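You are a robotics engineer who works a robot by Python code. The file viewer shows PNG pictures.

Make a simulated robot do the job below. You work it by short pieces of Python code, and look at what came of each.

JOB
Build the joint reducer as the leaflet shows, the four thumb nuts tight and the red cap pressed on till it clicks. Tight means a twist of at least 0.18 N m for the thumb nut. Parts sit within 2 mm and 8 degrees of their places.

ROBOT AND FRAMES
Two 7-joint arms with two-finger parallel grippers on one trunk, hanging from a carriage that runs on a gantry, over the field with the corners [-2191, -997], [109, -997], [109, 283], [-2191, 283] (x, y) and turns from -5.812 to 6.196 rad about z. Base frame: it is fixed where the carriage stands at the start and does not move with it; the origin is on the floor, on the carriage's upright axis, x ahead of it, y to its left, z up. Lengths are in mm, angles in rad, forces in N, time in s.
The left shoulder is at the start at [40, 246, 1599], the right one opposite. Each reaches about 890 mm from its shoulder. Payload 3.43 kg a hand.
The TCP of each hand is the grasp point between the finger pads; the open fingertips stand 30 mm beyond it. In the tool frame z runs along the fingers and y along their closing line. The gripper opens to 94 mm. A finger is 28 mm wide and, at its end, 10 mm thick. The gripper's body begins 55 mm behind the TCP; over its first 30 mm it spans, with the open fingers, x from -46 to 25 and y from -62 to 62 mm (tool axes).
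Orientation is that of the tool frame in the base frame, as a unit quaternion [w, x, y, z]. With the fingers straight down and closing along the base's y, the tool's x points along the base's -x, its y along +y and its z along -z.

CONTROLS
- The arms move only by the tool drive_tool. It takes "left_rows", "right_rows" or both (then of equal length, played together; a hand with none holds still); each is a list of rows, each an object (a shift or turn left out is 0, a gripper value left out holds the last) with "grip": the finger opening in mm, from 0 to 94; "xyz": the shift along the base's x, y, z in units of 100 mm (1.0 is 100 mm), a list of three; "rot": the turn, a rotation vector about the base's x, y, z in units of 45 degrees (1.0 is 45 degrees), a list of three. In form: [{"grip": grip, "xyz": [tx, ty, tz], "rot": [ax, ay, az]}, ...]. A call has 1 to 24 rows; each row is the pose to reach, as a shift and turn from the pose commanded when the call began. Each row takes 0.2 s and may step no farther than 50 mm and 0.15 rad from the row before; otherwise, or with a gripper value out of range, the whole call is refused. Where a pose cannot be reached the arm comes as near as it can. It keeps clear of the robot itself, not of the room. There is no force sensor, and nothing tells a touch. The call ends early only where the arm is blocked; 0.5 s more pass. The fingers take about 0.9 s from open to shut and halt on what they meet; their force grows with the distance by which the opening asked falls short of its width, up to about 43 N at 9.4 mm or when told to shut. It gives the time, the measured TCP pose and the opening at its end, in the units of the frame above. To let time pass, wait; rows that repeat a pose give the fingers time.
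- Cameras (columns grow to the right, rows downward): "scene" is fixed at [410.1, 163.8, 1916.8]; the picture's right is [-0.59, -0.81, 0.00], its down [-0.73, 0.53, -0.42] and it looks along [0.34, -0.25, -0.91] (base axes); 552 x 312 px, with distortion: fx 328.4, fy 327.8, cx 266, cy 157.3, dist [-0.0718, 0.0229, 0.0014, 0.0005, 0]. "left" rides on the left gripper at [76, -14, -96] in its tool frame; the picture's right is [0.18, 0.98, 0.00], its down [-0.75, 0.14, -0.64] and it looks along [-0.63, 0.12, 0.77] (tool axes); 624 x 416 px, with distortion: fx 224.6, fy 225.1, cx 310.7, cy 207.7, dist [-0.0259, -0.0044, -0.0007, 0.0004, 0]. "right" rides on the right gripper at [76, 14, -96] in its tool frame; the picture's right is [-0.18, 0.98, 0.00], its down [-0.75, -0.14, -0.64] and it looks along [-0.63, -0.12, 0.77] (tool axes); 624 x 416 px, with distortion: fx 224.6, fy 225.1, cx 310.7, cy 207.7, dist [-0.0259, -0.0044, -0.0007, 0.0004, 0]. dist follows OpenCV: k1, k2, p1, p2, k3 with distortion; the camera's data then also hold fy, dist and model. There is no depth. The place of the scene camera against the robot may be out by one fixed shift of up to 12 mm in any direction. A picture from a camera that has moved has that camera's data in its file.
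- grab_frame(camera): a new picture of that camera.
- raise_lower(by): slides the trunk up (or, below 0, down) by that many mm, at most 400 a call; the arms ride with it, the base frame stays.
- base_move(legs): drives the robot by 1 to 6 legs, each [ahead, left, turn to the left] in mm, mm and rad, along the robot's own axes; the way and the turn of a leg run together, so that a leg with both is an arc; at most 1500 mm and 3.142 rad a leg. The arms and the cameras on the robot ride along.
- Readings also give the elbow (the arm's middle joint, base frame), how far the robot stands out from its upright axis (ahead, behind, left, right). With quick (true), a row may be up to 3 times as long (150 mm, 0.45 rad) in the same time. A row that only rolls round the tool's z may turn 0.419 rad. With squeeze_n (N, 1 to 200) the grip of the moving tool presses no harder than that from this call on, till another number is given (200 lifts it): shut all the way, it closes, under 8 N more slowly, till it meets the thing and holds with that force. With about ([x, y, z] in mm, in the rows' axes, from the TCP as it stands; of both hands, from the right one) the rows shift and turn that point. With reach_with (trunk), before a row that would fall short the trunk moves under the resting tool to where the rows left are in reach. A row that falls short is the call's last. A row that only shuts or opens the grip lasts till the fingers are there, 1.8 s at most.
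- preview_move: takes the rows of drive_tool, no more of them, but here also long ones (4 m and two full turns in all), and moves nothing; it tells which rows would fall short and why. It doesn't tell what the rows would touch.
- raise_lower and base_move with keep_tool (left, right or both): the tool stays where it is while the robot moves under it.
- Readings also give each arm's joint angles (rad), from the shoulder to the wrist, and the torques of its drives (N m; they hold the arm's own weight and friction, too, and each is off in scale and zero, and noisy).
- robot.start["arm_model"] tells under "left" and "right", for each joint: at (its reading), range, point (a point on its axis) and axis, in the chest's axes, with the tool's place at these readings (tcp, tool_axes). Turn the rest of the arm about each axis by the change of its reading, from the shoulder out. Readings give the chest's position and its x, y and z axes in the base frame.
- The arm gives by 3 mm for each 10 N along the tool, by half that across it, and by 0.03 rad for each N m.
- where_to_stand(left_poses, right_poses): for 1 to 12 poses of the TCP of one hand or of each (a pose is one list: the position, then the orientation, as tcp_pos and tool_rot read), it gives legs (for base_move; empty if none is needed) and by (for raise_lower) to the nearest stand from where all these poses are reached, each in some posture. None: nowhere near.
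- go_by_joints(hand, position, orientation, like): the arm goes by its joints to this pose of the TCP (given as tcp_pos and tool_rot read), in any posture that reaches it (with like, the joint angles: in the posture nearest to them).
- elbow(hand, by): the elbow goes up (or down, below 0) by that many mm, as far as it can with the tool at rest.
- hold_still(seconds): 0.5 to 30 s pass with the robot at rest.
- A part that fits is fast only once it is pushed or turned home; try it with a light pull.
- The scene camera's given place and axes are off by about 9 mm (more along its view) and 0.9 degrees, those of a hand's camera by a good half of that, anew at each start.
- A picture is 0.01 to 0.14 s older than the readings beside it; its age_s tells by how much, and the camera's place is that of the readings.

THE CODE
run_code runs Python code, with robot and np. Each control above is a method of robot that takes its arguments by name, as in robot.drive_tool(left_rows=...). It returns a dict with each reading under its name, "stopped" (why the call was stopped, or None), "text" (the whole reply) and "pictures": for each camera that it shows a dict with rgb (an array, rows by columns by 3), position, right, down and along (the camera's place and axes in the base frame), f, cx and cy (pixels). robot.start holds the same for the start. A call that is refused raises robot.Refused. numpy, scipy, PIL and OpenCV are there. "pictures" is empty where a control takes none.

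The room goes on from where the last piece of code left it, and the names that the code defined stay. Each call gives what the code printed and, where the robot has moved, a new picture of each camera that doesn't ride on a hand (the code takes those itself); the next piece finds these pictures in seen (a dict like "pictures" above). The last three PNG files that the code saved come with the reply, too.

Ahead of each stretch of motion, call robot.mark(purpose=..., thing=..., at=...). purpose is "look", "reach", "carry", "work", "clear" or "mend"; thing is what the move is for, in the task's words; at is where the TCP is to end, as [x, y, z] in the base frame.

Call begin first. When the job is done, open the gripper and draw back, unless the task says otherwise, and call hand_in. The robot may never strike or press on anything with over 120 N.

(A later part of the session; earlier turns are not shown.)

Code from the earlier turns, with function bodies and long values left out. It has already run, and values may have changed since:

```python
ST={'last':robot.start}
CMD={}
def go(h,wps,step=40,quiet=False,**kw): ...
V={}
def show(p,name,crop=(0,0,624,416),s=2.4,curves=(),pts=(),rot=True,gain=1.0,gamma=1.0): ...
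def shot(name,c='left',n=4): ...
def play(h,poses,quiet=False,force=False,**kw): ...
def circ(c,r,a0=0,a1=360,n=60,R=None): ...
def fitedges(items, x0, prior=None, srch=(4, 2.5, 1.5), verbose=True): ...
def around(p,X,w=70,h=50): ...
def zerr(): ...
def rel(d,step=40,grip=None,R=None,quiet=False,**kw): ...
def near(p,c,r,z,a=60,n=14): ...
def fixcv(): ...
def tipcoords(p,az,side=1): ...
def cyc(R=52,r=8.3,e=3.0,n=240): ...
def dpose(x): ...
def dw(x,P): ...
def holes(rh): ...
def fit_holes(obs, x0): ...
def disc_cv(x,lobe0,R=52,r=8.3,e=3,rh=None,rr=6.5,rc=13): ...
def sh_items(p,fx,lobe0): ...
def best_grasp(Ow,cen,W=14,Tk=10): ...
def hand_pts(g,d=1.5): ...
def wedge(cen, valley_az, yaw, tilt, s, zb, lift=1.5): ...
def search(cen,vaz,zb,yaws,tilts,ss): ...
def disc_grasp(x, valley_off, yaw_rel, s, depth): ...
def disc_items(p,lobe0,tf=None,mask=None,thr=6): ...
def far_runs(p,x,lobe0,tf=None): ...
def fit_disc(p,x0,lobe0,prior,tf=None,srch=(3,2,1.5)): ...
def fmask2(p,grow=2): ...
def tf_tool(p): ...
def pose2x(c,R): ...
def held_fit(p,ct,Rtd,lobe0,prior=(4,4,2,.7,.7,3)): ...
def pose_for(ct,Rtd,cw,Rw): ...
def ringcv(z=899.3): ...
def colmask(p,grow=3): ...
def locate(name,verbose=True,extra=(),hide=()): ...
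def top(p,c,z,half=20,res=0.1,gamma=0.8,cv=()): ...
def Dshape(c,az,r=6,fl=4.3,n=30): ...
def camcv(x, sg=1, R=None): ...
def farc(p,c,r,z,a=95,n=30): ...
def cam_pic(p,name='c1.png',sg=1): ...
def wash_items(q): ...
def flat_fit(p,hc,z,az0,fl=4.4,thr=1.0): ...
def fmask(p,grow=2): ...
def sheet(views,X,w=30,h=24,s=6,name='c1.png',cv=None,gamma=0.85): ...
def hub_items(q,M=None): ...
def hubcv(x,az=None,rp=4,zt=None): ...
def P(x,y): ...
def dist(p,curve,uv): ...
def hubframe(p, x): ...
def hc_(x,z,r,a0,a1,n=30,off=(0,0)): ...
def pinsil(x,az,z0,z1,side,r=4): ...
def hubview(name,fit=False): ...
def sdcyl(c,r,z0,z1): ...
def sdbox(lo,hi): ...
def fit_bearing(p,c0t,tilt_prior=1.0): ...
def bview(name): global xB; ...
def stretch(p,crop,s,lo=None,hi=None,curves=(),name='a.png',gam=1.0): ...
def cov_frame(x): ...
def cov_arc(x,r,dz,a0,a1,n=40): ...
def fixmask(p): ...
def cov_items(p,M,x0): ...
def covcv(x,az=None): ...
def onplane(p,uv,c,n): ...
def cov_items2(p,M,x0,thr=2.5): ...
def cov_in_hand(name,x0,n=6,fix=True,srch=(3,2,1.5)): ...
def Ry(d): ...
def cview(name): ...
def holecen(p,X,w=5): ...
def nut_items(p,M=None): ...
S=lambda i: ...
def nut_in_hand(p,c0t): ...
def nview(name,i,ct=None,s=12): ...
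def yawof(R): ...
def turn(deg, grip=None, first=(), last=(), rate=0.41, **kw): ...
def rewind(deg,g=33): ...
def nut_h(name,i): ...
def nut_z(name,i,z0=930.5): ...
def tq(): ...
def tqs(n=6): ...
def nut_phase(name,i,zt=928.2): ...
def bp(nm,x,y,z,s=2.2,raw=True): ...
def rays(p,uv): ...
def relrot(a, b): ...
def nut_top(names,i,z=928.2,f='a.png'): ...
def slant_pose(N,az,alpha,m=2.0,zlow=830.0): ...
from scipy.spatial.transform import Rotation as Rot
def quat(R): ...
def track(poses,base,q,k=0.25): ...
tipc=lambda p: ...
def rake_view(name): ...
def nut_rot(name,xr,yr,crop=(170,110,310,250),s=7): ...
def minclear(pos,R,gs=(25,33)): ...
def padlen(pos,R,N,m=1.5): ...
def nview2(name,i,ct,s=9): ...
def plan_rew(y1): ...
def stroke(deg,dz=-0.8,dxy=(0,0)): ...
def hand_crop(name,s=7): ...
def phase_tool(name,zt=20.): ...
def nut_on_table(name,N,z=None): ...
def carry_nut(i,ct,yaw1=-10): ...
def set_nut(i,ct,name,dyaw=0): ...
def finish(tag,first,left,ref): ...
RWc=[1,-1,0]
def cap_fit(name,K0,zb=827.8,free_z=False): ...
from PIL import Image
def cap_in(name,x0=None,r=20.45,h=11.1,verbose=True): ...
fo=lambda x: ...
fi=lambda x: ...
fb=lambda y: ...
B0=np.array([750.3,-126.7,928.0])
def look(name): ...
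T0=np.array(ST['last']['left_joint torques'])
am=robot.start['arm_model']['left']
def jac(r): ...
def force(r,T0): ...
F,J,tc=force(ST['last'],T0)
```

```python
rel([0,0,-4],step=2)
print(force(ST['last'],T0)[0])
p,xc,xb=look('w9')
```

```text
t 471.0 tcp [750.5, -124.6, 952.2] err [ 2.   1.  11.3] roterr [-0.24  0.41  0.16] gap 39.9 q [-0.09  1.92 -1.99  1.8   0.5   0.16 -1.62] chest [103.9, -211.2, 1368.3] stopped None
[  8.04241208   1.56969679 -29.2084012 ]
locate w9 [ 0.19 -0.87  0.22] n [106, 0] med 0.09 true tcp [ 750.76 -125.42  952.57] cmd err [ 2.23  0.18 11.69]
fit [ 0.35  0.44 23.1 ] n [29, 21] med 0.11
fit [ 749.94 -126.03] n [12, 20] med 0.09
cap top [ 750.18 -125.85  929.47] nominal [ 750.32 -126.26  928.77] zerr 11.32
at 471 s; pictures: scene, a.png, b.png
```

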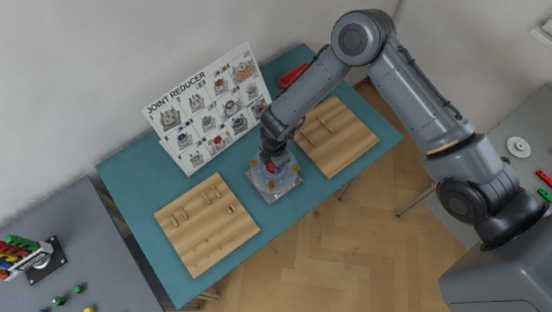

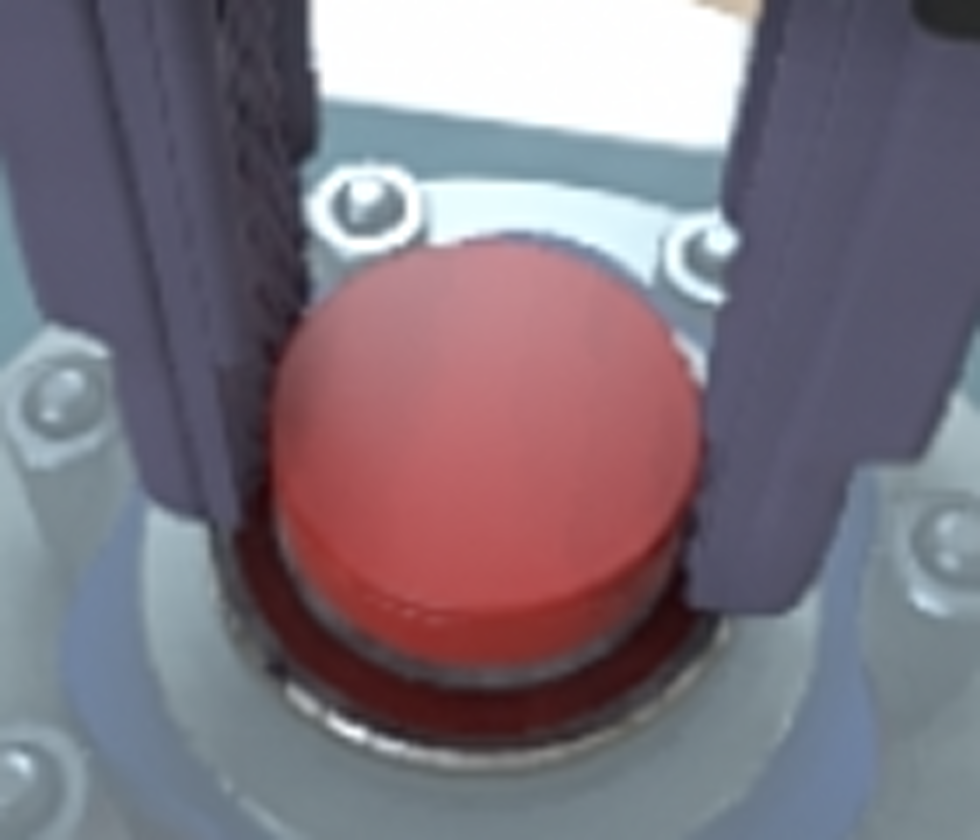

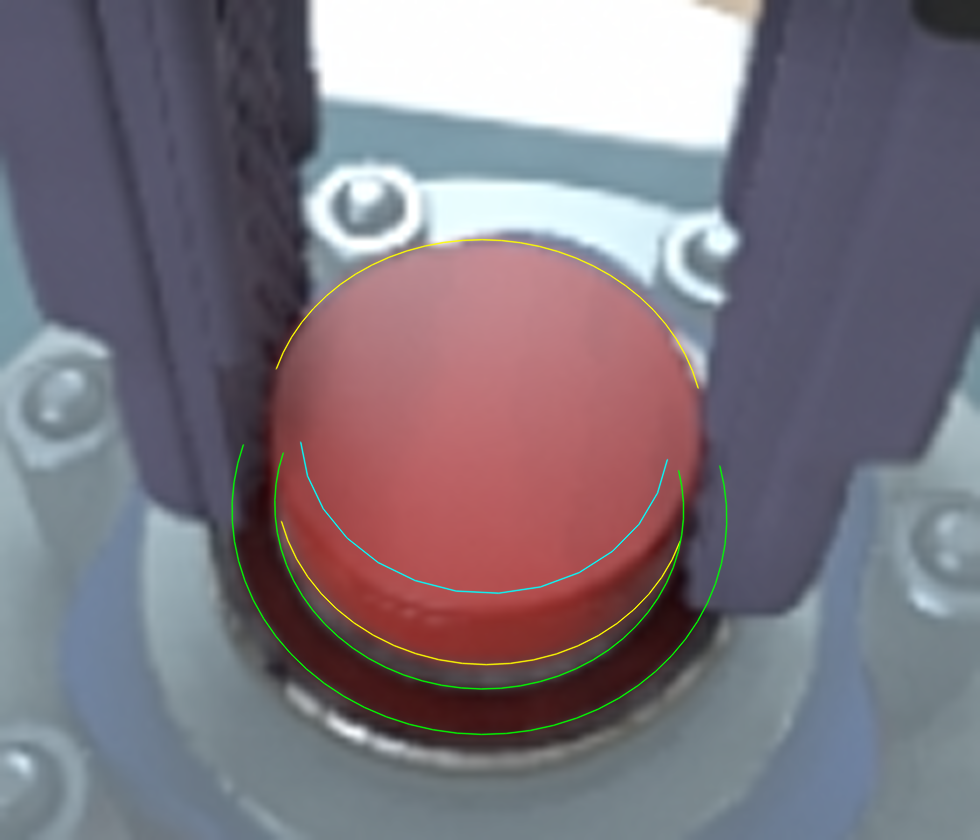

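```python
print(CMD['left'][0])
P0=CMD['left'][0].copy()
robot.mark(purpose='work',thing='red cap',at=[750.5,-125.5,955.0])
go('left',[([P0[0],P0[1],952.0],None,None,6),([P0[0],P0[1],957.0],None,None,2.5)])
print(force(ST['last'],T0)[0])
p,xc,xb=look('w10')
```

```text
[ 748.52831404 -125.59974062  940.88054524]
t 472.0 tcp [748.0, -123.1, 957.2] err [-0.5  2.5  0.2] roterr [-0.08 -0.08  0.32] gap 39.8 q [-0.1   1.94 -1.99  1.81  0.5   0.16 -1.62] chest [103.5, -211.5, 1369.1] stopped None
[-0.15660333  1.03076418  1.21240895]
locate w10 [ 1.49 -1.95 -0.79] n [118, 0] med 0.12 true tcp [ 750.16 -125.38  956.72] cmd err [ 1.63  0.22 -0.28]
fit [ 0.47  0.3  22.78] n [30, 21] med 0.07
fit [ 749.52 -126.46] n [16, 28] med 0.07
cap top [ 749.88 -125.91  933.94] nominal [ 749.89 -126.18  932.93] zerr 0.2
at 472 s; pictures: scene, a.png, b.png
```

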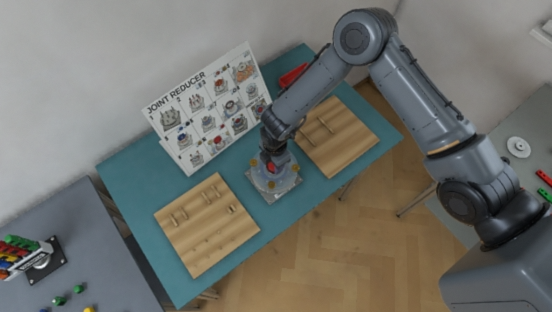

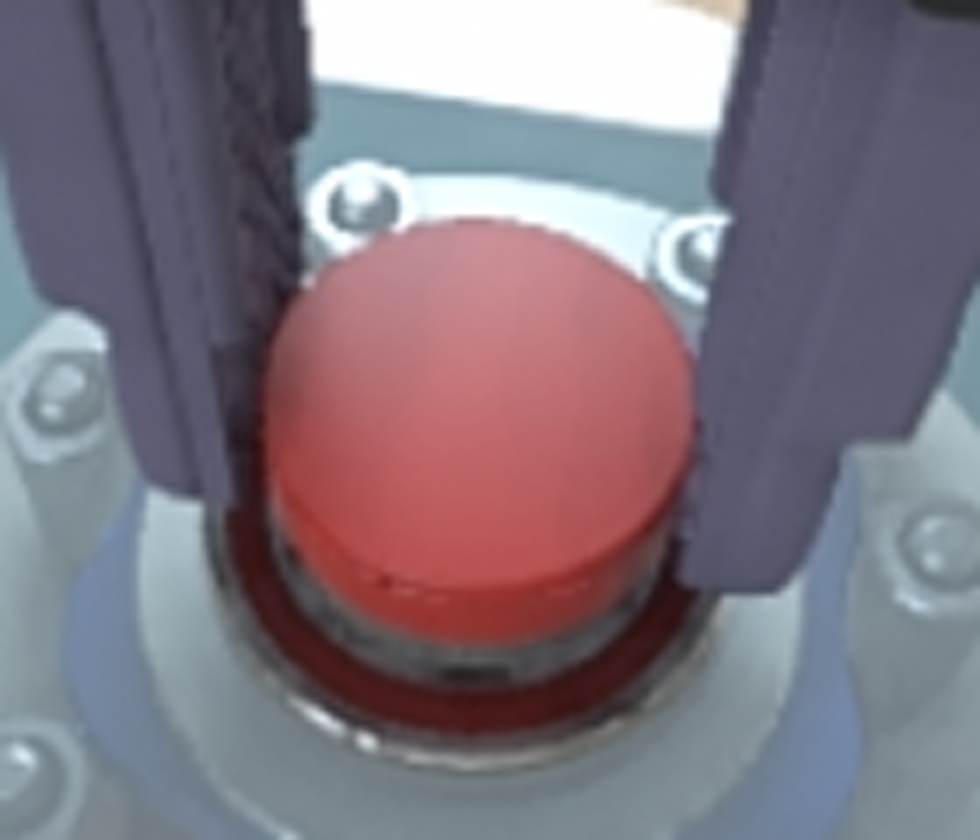

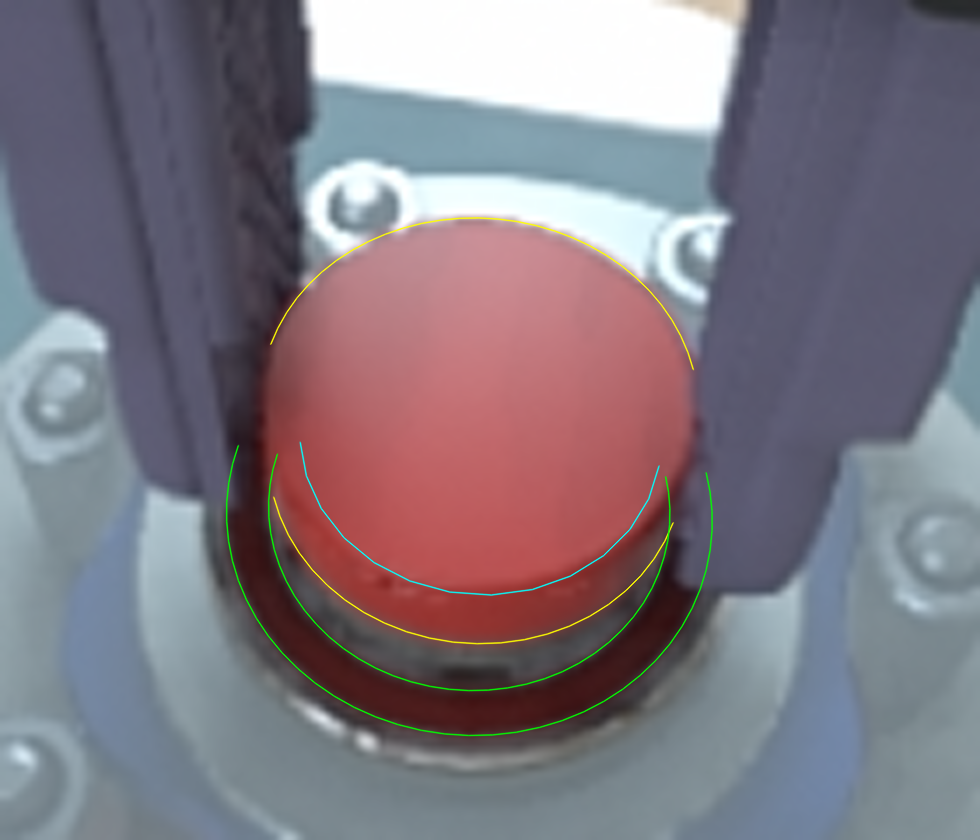

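```python
ims=[]
for n in ['w7','w9','w10']:
    q=V[n]; M=fmask(q,2)
    ff=lambda x:near(q,x,x[2],904.5,95,50)
    x=fitedges([(q,ff,dict(thr=4,sign=-1,mask=M))],[750.2,-126.5,36.5],prior=[9,9,9],srch=(5,3,1.5))
    ims.append(show(q,None,crop=around(q,np.r_[B0[:2],915],75,65),s=4,gamma=1.0,curves=[ff(x)]))
Image.fromarray(np.concatenate(ims,1)).save('a.png')
```

```text
fit [ 750.3  -127.6    35.36] n [46] med 0.12
fit [ 750.52 -127.32   35.48] n [46] med 0.16
fit [ 750.05 -127.91   35.34] n [48] med 0.12
at 472 s; pictures: a.png
```

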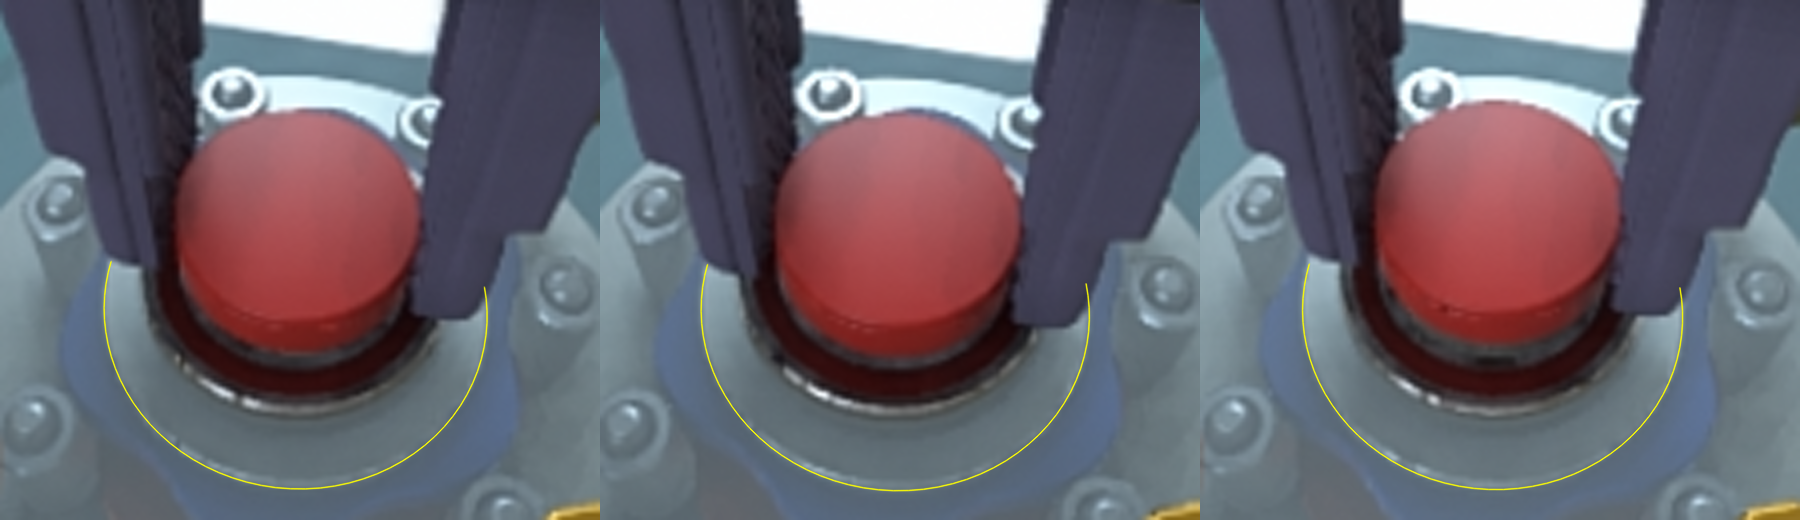

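```python
robot.mark(purpose='work',thing='red cap',at=[750.5,-126.0,964.0])
rel([0.3,-0.5,7.5],step=4)
p,xc,xb=look('w11')
```

```text
t 472.7 tcp [749.9, -124.9, 966.0] err [1.1 1.2 1.5] roterr [-0.08 -0.08  0.32] gap 39.8 q [-0.1   1.96 -1.99  1.82  0.5   0.17 -1.63] chest [103.5, -211.5, 1369.1] stopped None
locate w11 [ 0.75 -0.33 -1.77] n [107, 0] med 0.14 true tcp [ 750.62 -125.34  964.77] cmd err [1.79 0.76 0.27]
fit [ 0.49  0.32 22.68] n [30, 21] med 0.06
fit [ 749.53 -126.51] n [23, 33] med 0.07
cap top [ 750.32 -125.9   942.09] nominal [ 750.35 -126.16  940.97] zerr 1.5
at 473 s; pictures: scene, a.png, b.png
```

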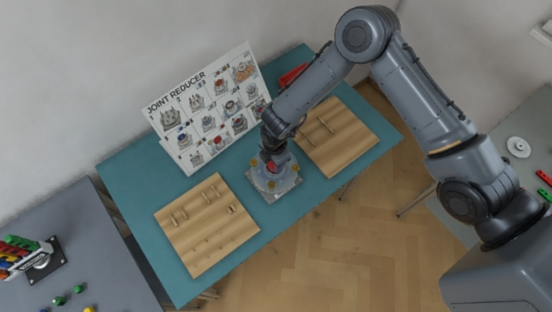

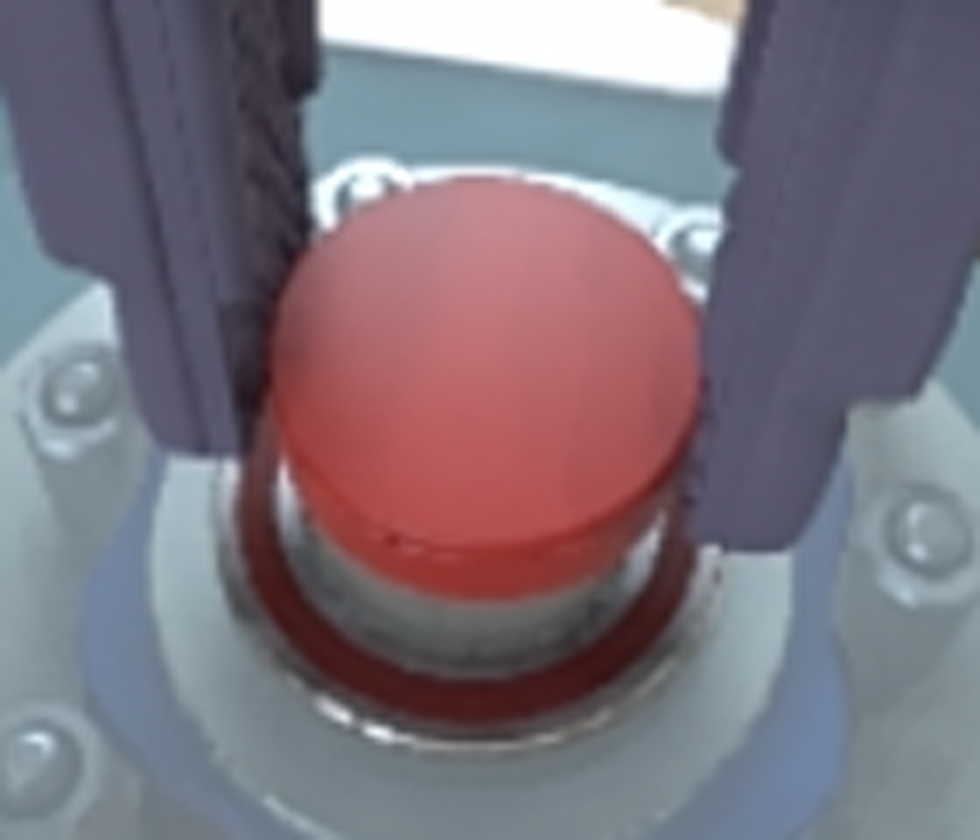

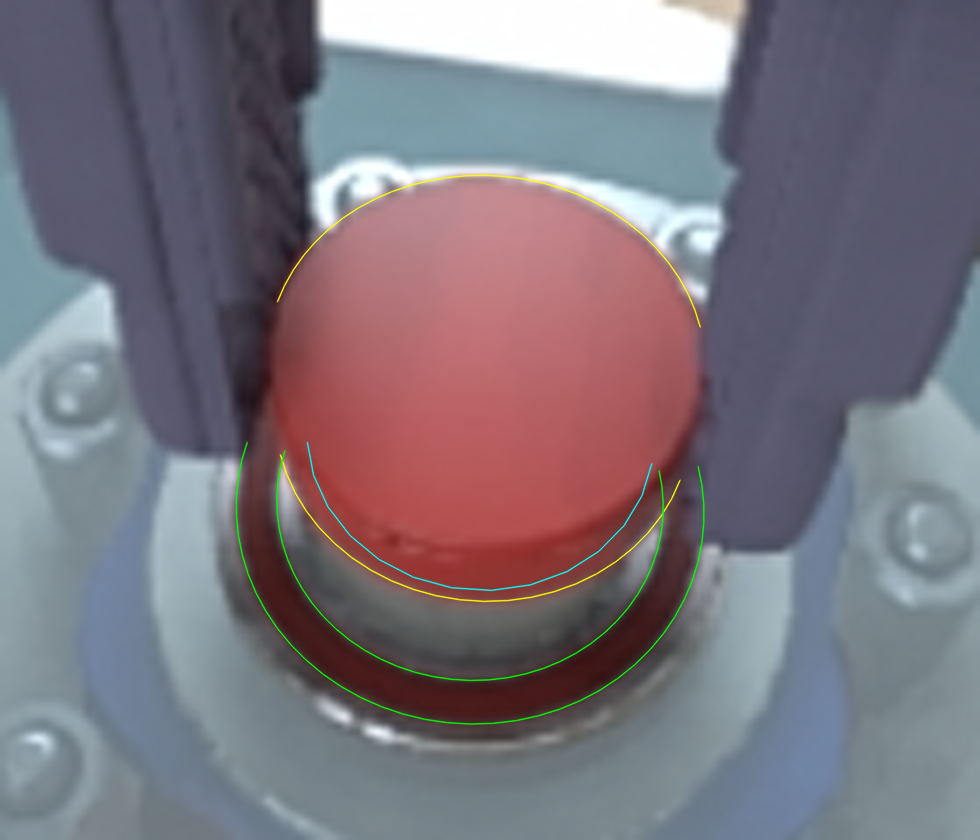

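```python
robot.mark(purpose='work',thing='red cap',at=[750.2,-126.0,952.0])
P0=CMD['left'][0].copy()
go('left',[(P0+[-0.2,-0.7,-3],None,None,3),([P0[0]-0.2,P0[1]-0.7,948.0],None,None,4)])
print(force(ST['last'],T0)[0])
p,xc,xb=look('w12')
```

```text
t 474.2 tcp [749.2, -124.7, 952.7] err [0.6 2.1 4.7] roterr [-0.16  0.16  0.16] gap 39.8 q [-0.1   1.93 -1.99  1.8   0.49  0.16 -1.62] chest [103.6, -211.4, 1369.3] stopped None
[ 2.93997667 -0.58666651 -8.81861883]
locate w12 [ 1.45 -0.95 -0.27] n [105, 0] med 0.11 true tcp [ 750.91 -126.05  952.64] cmd err [2.28 0.75 4.64]
fit [ 0.47  0.36 22.49] n [30, 20] med 0.13
fit [ 749.85 -126.52] n [14, 21] med 0.08
cap top [ 750.48 -126.56  930.14] nominal [ 750.54 -126.84  928.84] zerr 4.7
at 474 s; pictures: scene, a.png, b.png
```

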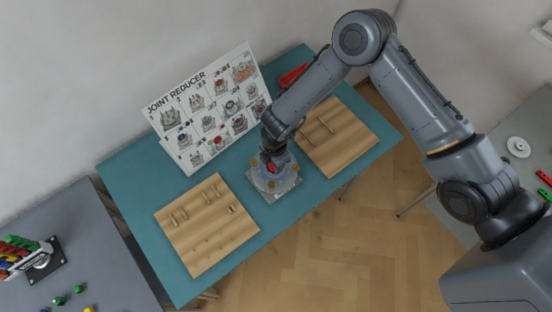

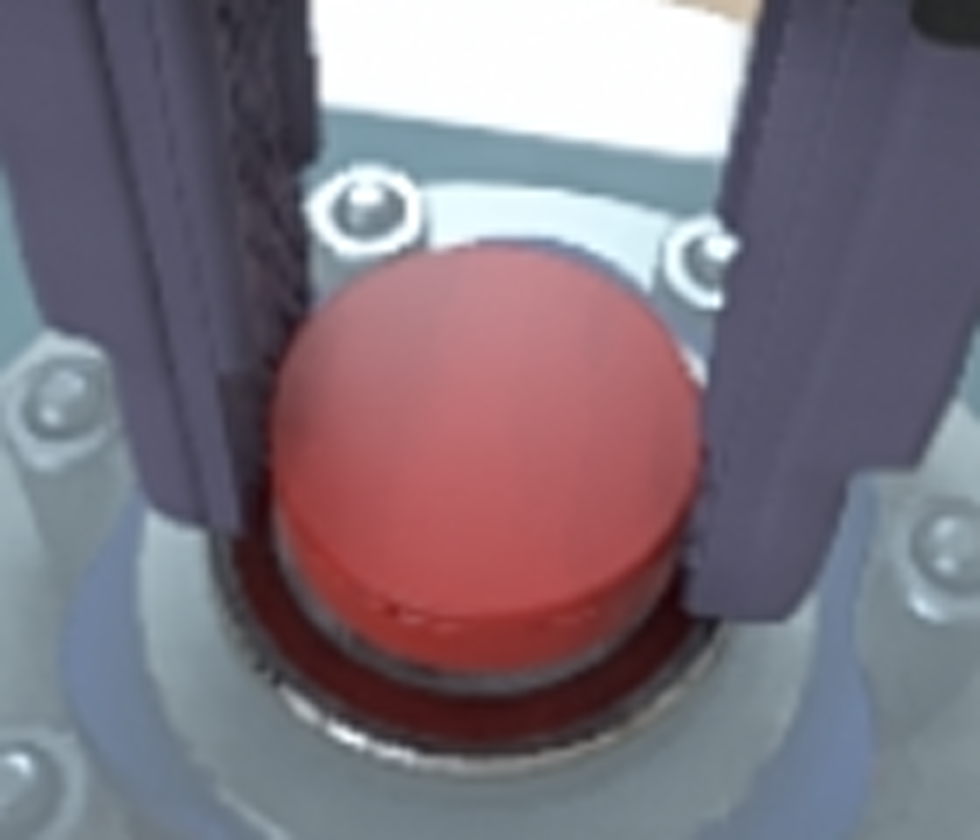

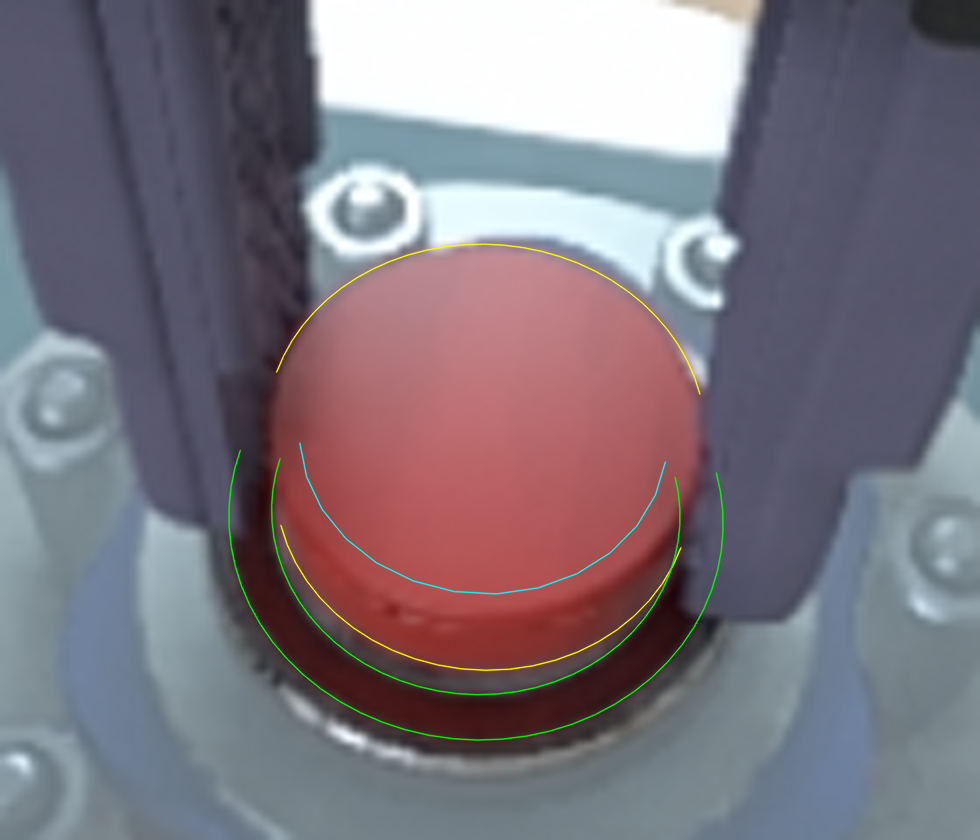

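```python
P0,R=CMD['left']; P0=P0.copy()
robot.mark(purpose='reach',thing='red cap',at=[750.2,-126.6,966.0])
Pa=np.array([P0[0]-0.3,P0[1],952.0])
r=play('left',[(Pa,R,47.0),(Pa,R,47.0)])
assert r['left_finger_gap']>44
Pb=np.array([Pa[0],Pa[1],967.0])
r=play('left',[(Pa+[0,0,8],R,47.0),(Pb,R,47.0),(Pb,R,10.0)])
def capw(name,x0=(750.3,-126.6,929.8)):
    p=shot(name); hide=np.r_[circ(np.array(x0),22),circ(np.array(x0)-[0,0,12],22)]
    locate(name,hide=[hide]); M=fmask(p,1); r=20.45
    c0=lambda x:farc(p,x,r,x[2]-.6,80,30); c1=lambda x:near(p,x,r,x[2]-11.1,80,30)
    x=fitedges([(p,c0,dict(thr=8,w=RWc,sign=-1,mask=M)),(p,c1,dict(thr=8,w=RWc,sign=-1,mask=M))],list(x0),prior=[5,5,5],srch=(4,2.5,1.5))
    show(p,'a.png',crop=around(p,np.r_[B0[:2],930],70,60),s=7,gamma=.8)
    show(p,'b.png',crop=around(p,np.r_[B0[:2],930],70,60),s=7,gamma=.8,curves=[c0(x),c1(x)])
    return p,x
p,x=capw('w13'); T1=np.array(ST['last']['left_joint torques']); print(T1)
```

```text
t 475.2 tcp [749.7, -124.9, 952.8] err [1.4 1.9 0.8] roterr [-0.16  0.16  0.16] gap 46.5 q [-0.1   1.93 -1.98  1.8   0.49  0.16 -1.62] chest [103.5, -211.5, 1369.1] stopped None
t 476.9 tcp [750.2, -126.6, 967.0] err [1.9 0.2 0. ] roterr [-0.16  0.16  0.16] gap 9.4 q [-0.11  1.97 -1.98  1.83  0.49  0.17 -1.62] chest [103.5, -211.5, 1369.1] stopped None
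locate w13 [ 0.17 -1.1   0.08] n [101, 0] med 0.11 true tcp [ 750.5  -127.36  966.84] cmd err [ 2.17 -0.56 -0.16]
fit [ 750.56 -126.24  928.38] n [4, 29] med 0.19
[-6.29 18.27 -5.5  -3.14 -0.07 -0.03 -0.07]
at 477 s; pictures: scene, a.png, b.png
```

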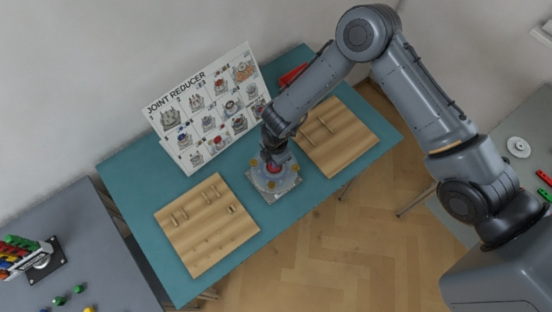

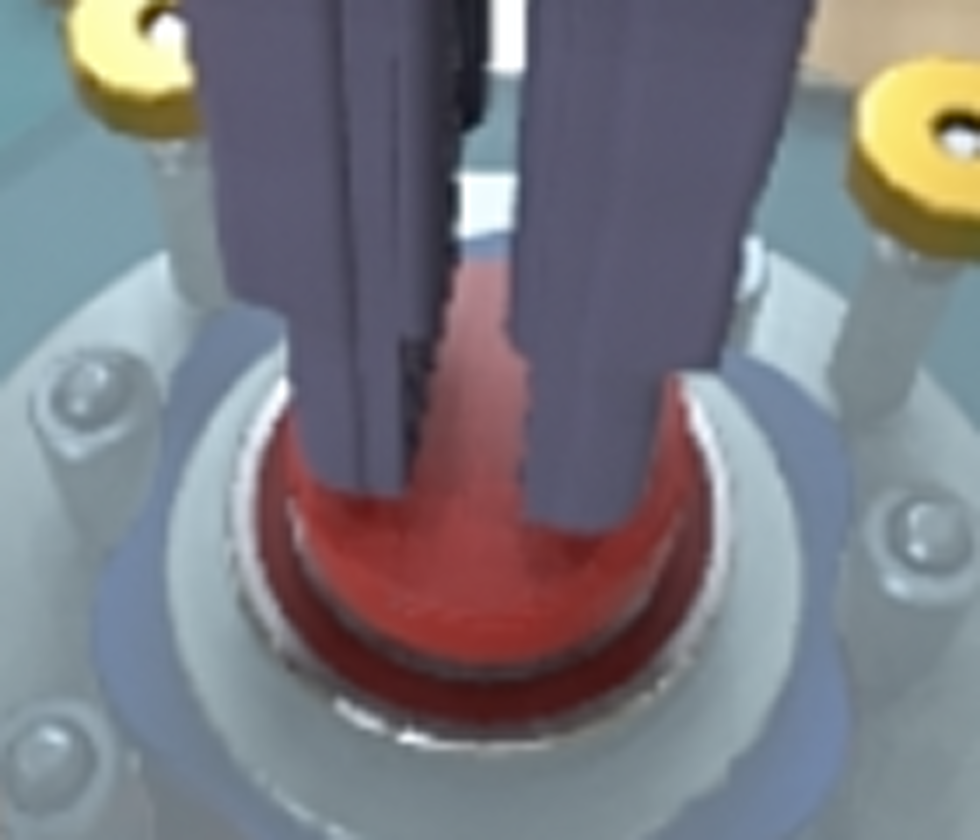

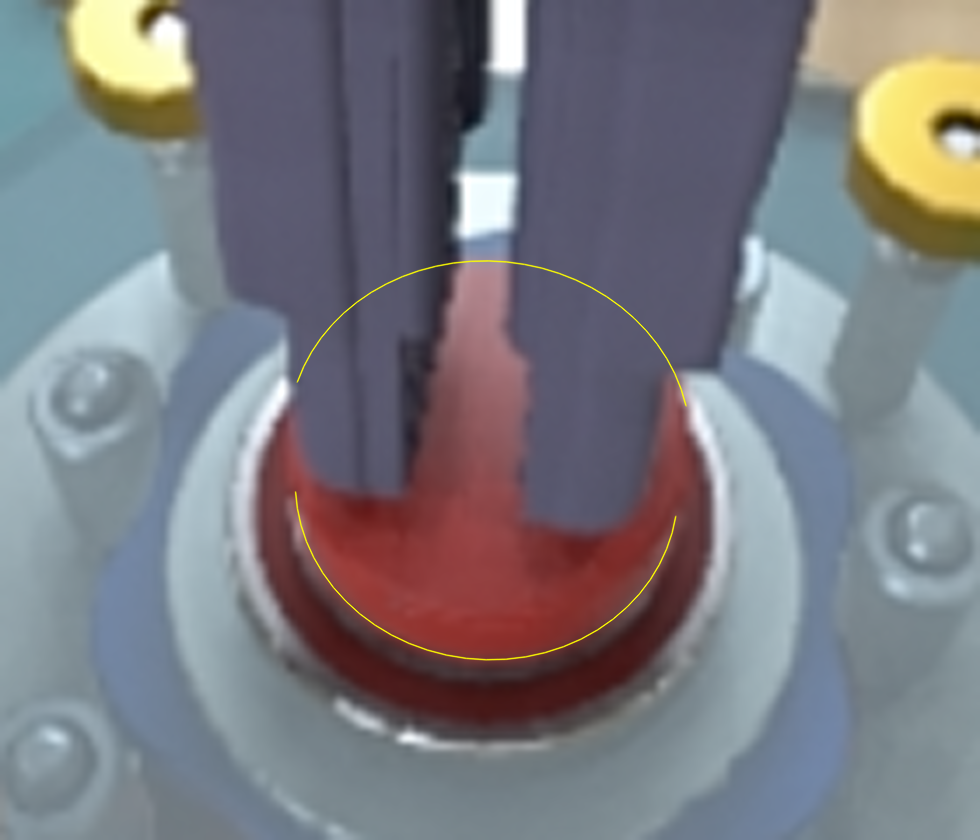

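```python
P0,R=CMD['left']; P0=P0.copy()
robot.mark(purpose='work',thing='red cap',at=[750.3,-126.8,958.0])
try:
    go('left',[([P0[0],P0[1],959.0],None,None,5),([P0[0]-1.8,P0[1]-0.3,940.0],None,None,3.5)])
except RuntimeError as e: print(e)
print(force(ST['last'],T1)[0],'zerr',zerr())
p,x=capw('w14')
```

```text
t 478.7 tcp [748.7, -125.9, 961.8] err [ 2.2  1.2 21.8] roterr [-0.24  0.57  0.16] gap 9.4 q [-0.11  1.94 -1.99  1.82  0.5   0.17 -1.62] chest [103.7, -210.1, 1370.1] stopped None
[ 13.35794552   5.06222792 -53.59114946] zerr 21.799999999999955
locate w14 [ 1.67 -0.98 -0.59] n [105, 0] med 0.09 true tcp [ 750.28 -126.38  960.81] cmd err [ 3.75  0.72 20.81]
fit [ 750.47 -124.08  923.09] n [0, 28] med 0.08
at 479 s; pictures: scene, a.png, b.png
```

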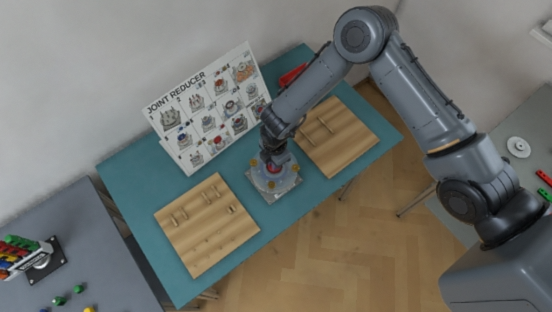

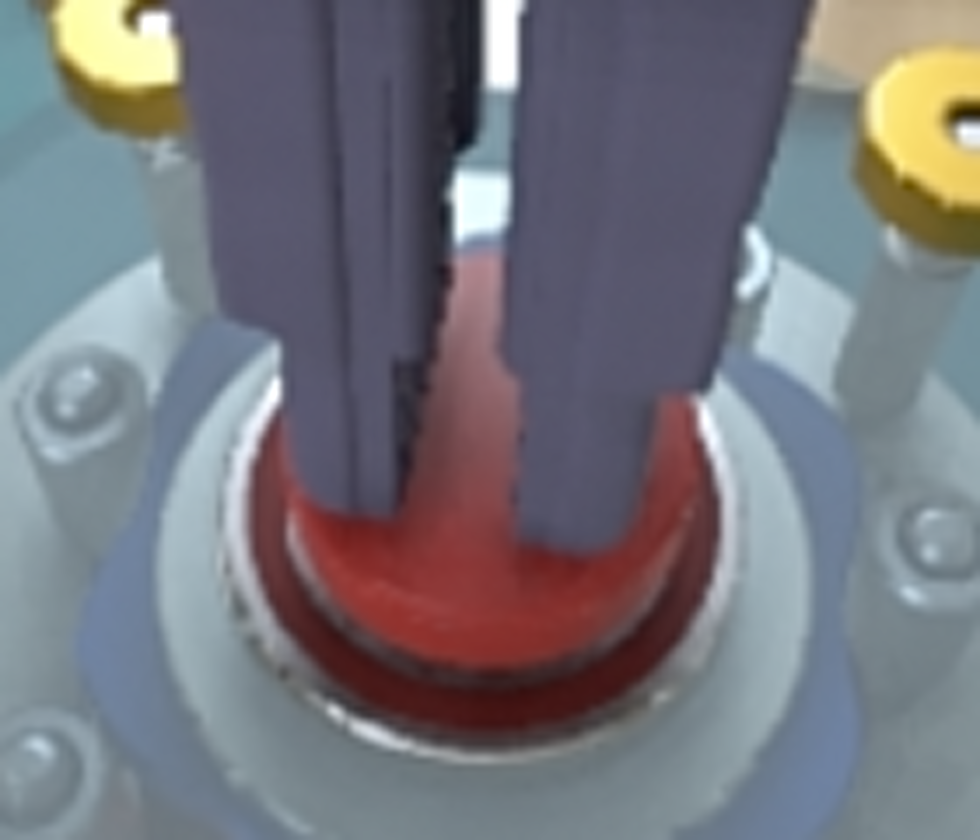

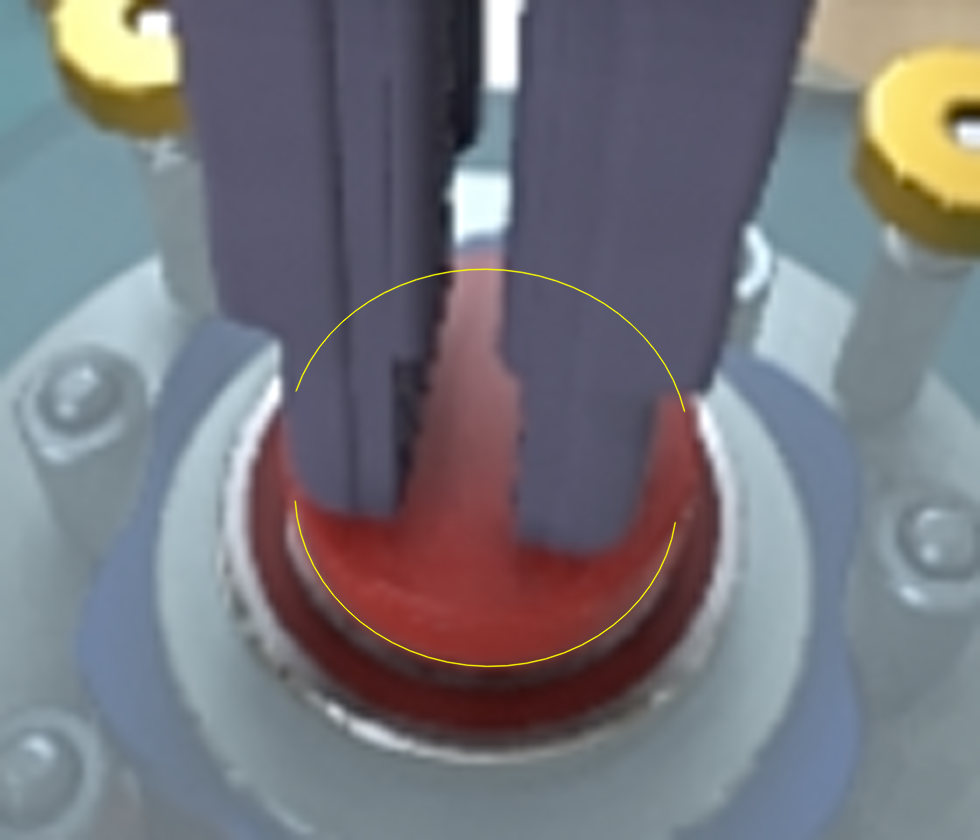

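```python
R=CMD['left'][1]
robot.mark(purpose='work',thing='red cap',at=[750.4,-126.4,953.0])
Pa=np.array([748.3,-126.6,965.0])
r=play('left',[(np.array([747.2,-126.9,950.0]),R,10.0),(np.array([748.0,-126.7,960.0]),R,10.0),(Pa,R,10.0),(Pa,R,48.0)])
p,x=capw('w15')
```

```text
t 480.2 tcp [749.6, -124.8, 964.0] err [ 1.3  1.8 -1. ] roterr [ 0.16 -0.    0.16] gap 48.2 q [-0.12  1.96 -1.98  1.83  0.5   0.17 -1.62] chest [103.3, -210.4, 1368.3] stopped None
locate w15 [ 0.68 -1.16  0.19] n [105, 0] med 0.15 true tcp [ 749.95 -126.02  964.93] cmd err [ 1.65  0.58 -0.07]
fit [ 750.67 -126.69  929.23] n [30, 26] med 0.15
at 480 s; pictures: scene, a.png, b.png
```

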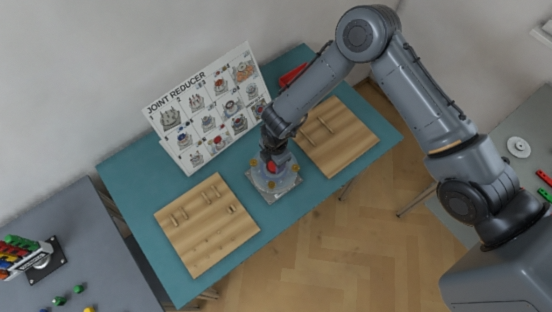

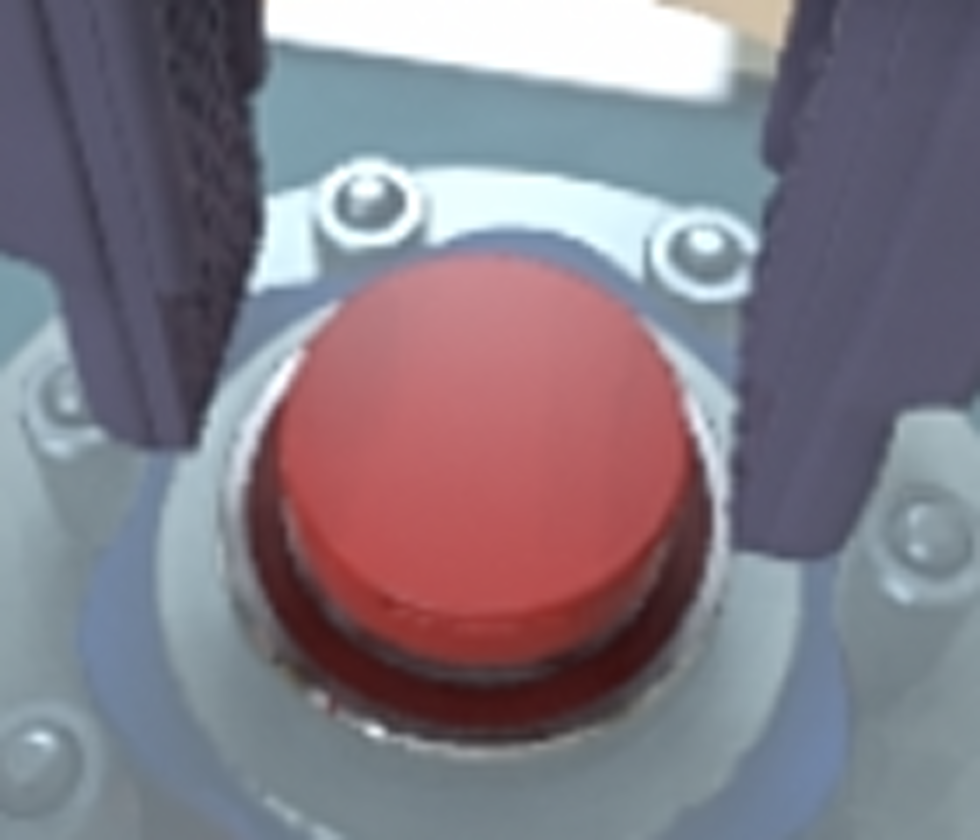

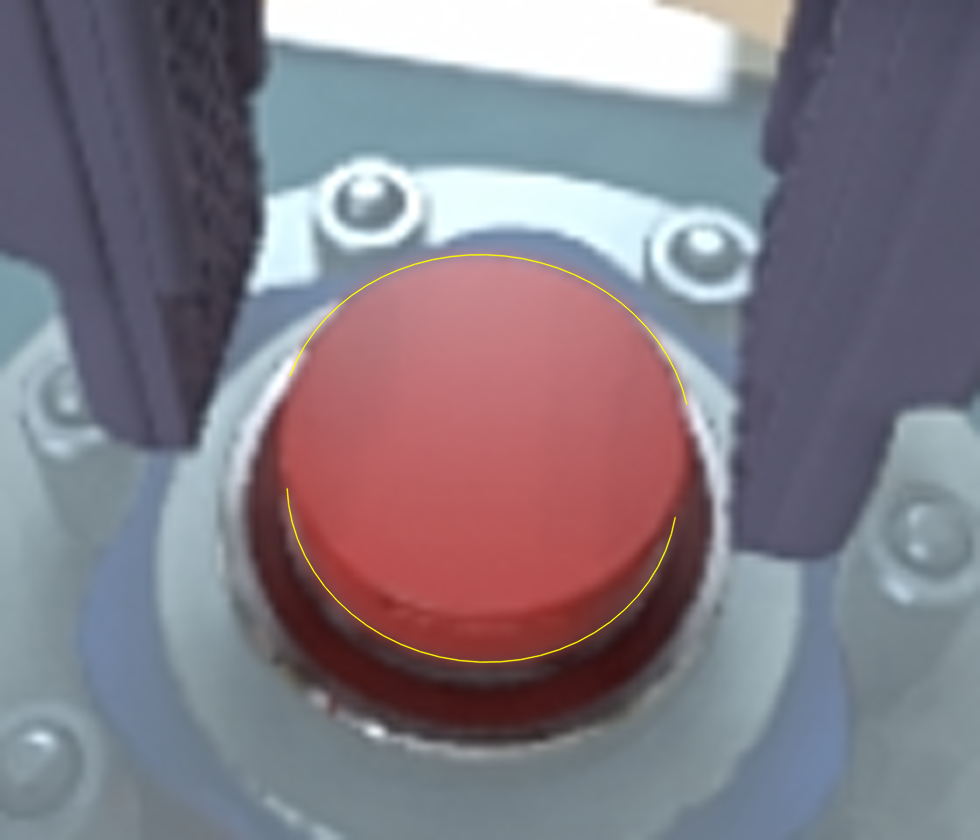

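```python
P0,R=CMD['left']; P0=P0.copy()
Pg=np.array([P0[0]+0.8,P0[1]-0.3,950.5])
play('left',[(np.array([Pg[0],Pg[1],954.0]),R,47.0),(Pg,R,45.0)])
r=play('left',[(Pg,R,0.0)],squeeze_n=6)
print(r['left_finger_gap'])
p,xc,xb=look('w16'); T2=np.array(ST['last']['left_joint torques'])
```

```text
t 481.1 tcp [748.9, -125.5, 951.2] err [-0.2  1.4  0.7] roterr [0.24 0.08 0.16] gap 45.5 q [-0.11  1.93 -1.98  1.8   0.49  0.15 -1.61] chest [103.3, -210.4, 1368.3] stopped None
t 482.9 tcp [749.0, -125.6, 951.5] err [-0.1  1.3  1. ] roterr [ 0.16 -0.    0.16] gap 40.2 q [-0.11  1.93 -1.98  1.8   0.49  0.15 -1.61] chest [103.3, -210.4, 1368.3] stopped None
40.2
locate w16 [ 0.42 -0.74 -0.61] n [96, 0] med 0.15 true tcp [ 750.73 -126.58  951.65] cmd err [1.63 0.32 1.15]
fit [ 0.4   0.35 21.95] n [30, 21] med 0.14
fit [ 750.24 -126.94] n [18, 19] med 0.09
cap top [ 750.37 -126.92  929.7 ] nominal [ 750.43 -127.26  927.85] zerr 1.0
at 483 s; pictures: scene, a.png, b.png
```

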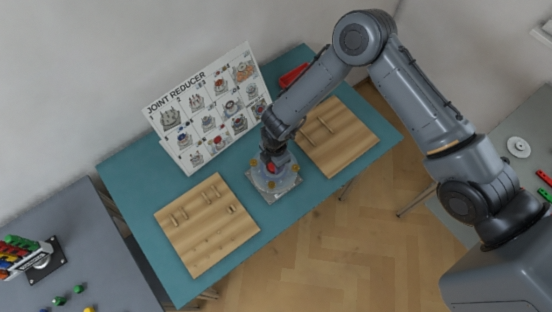

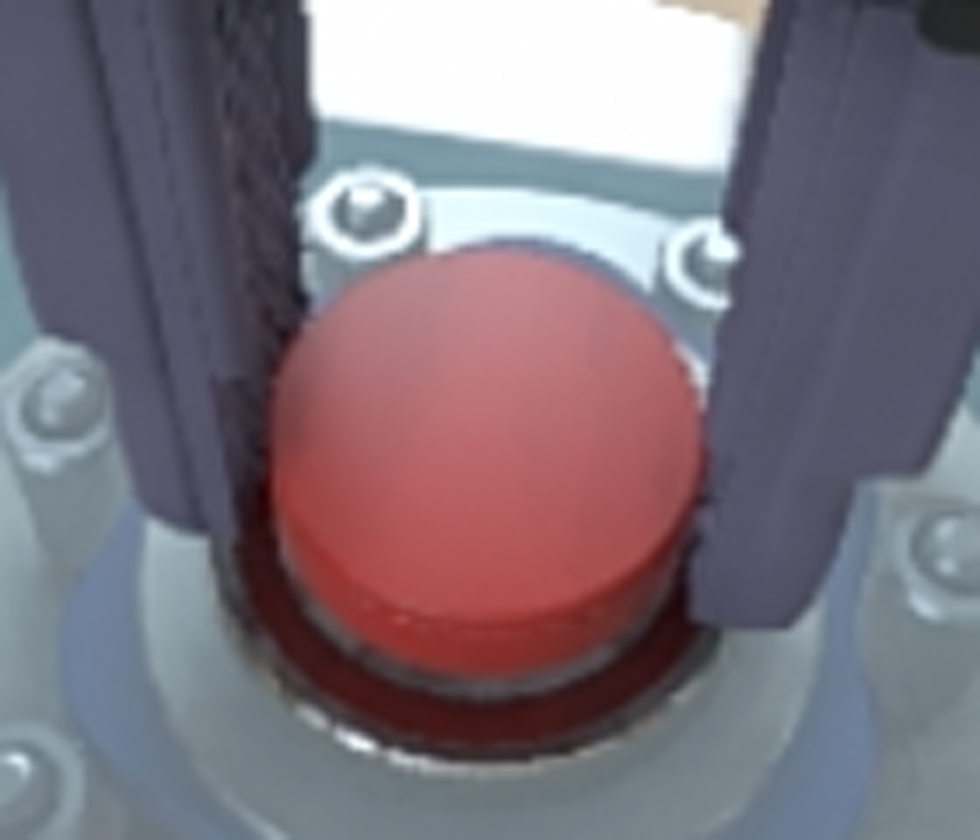

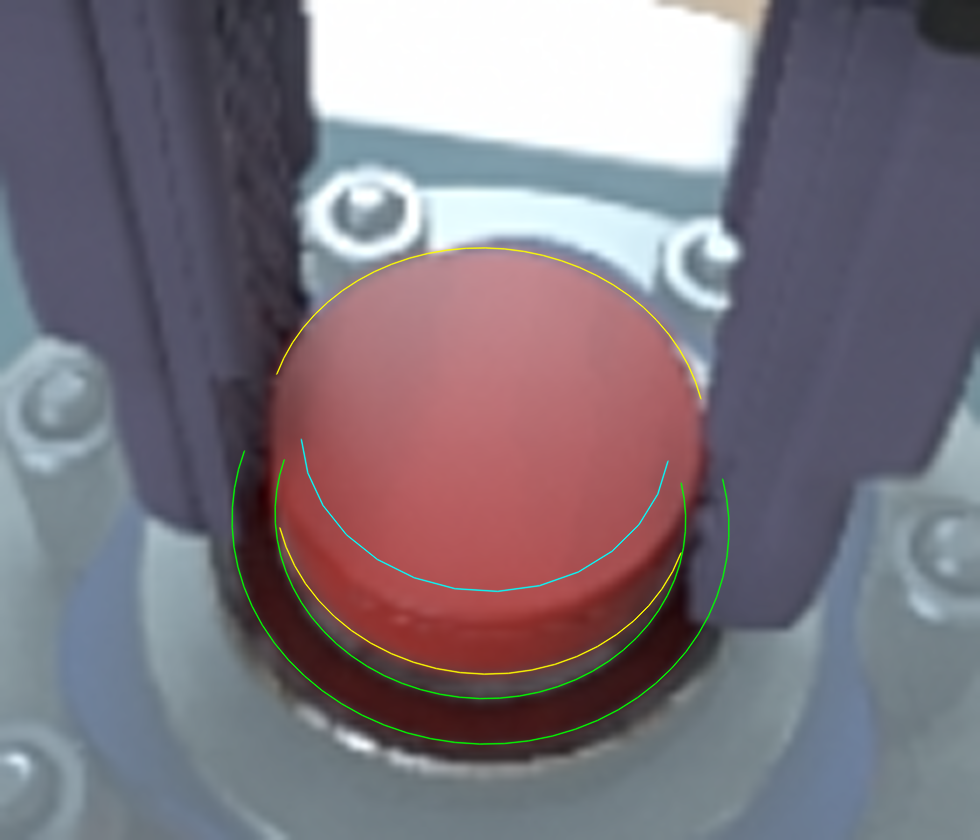

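```python
robot.mark(purpose='work',thing='red cap',at=[750.7,-126.6,955.5])
rel([0,0,5],step=2)
print(force(ST['last'],T2)[0])
p,xc,xb=look('w17')
```

```text
t 484.0 tcp [749.8, -126.4, 956.7] err [0.7 0.5 1.2] roterr [ 0.16 -0.    0.16] gap 40.3 q [-0.11  1.94 -1.97  1.81  0.49  0.16 -1.62] chest [103.4, -210.4, 1368.4] stopped None
[ 0.18920976  0.62614454 -0.18192801]
locate w17 [ 1.08 -1.1  -0.37] n [105, 0] med 0.13 true tcp [ 750.51 -127.06  956.11] cmd err [ 1.41 -0.16  0.61]
fit [ 0.41  0.27 22.43] n [30, 21] med 0.13
fit [ 749.97 -127.31] n [16, 24] med 0.08
cap top [ 750.23 -127.42  933.69] nominal [ 750.2  -127.76  932.31] zerr 1.2
at 484 s; pictures: scene, a.png, b.png
```

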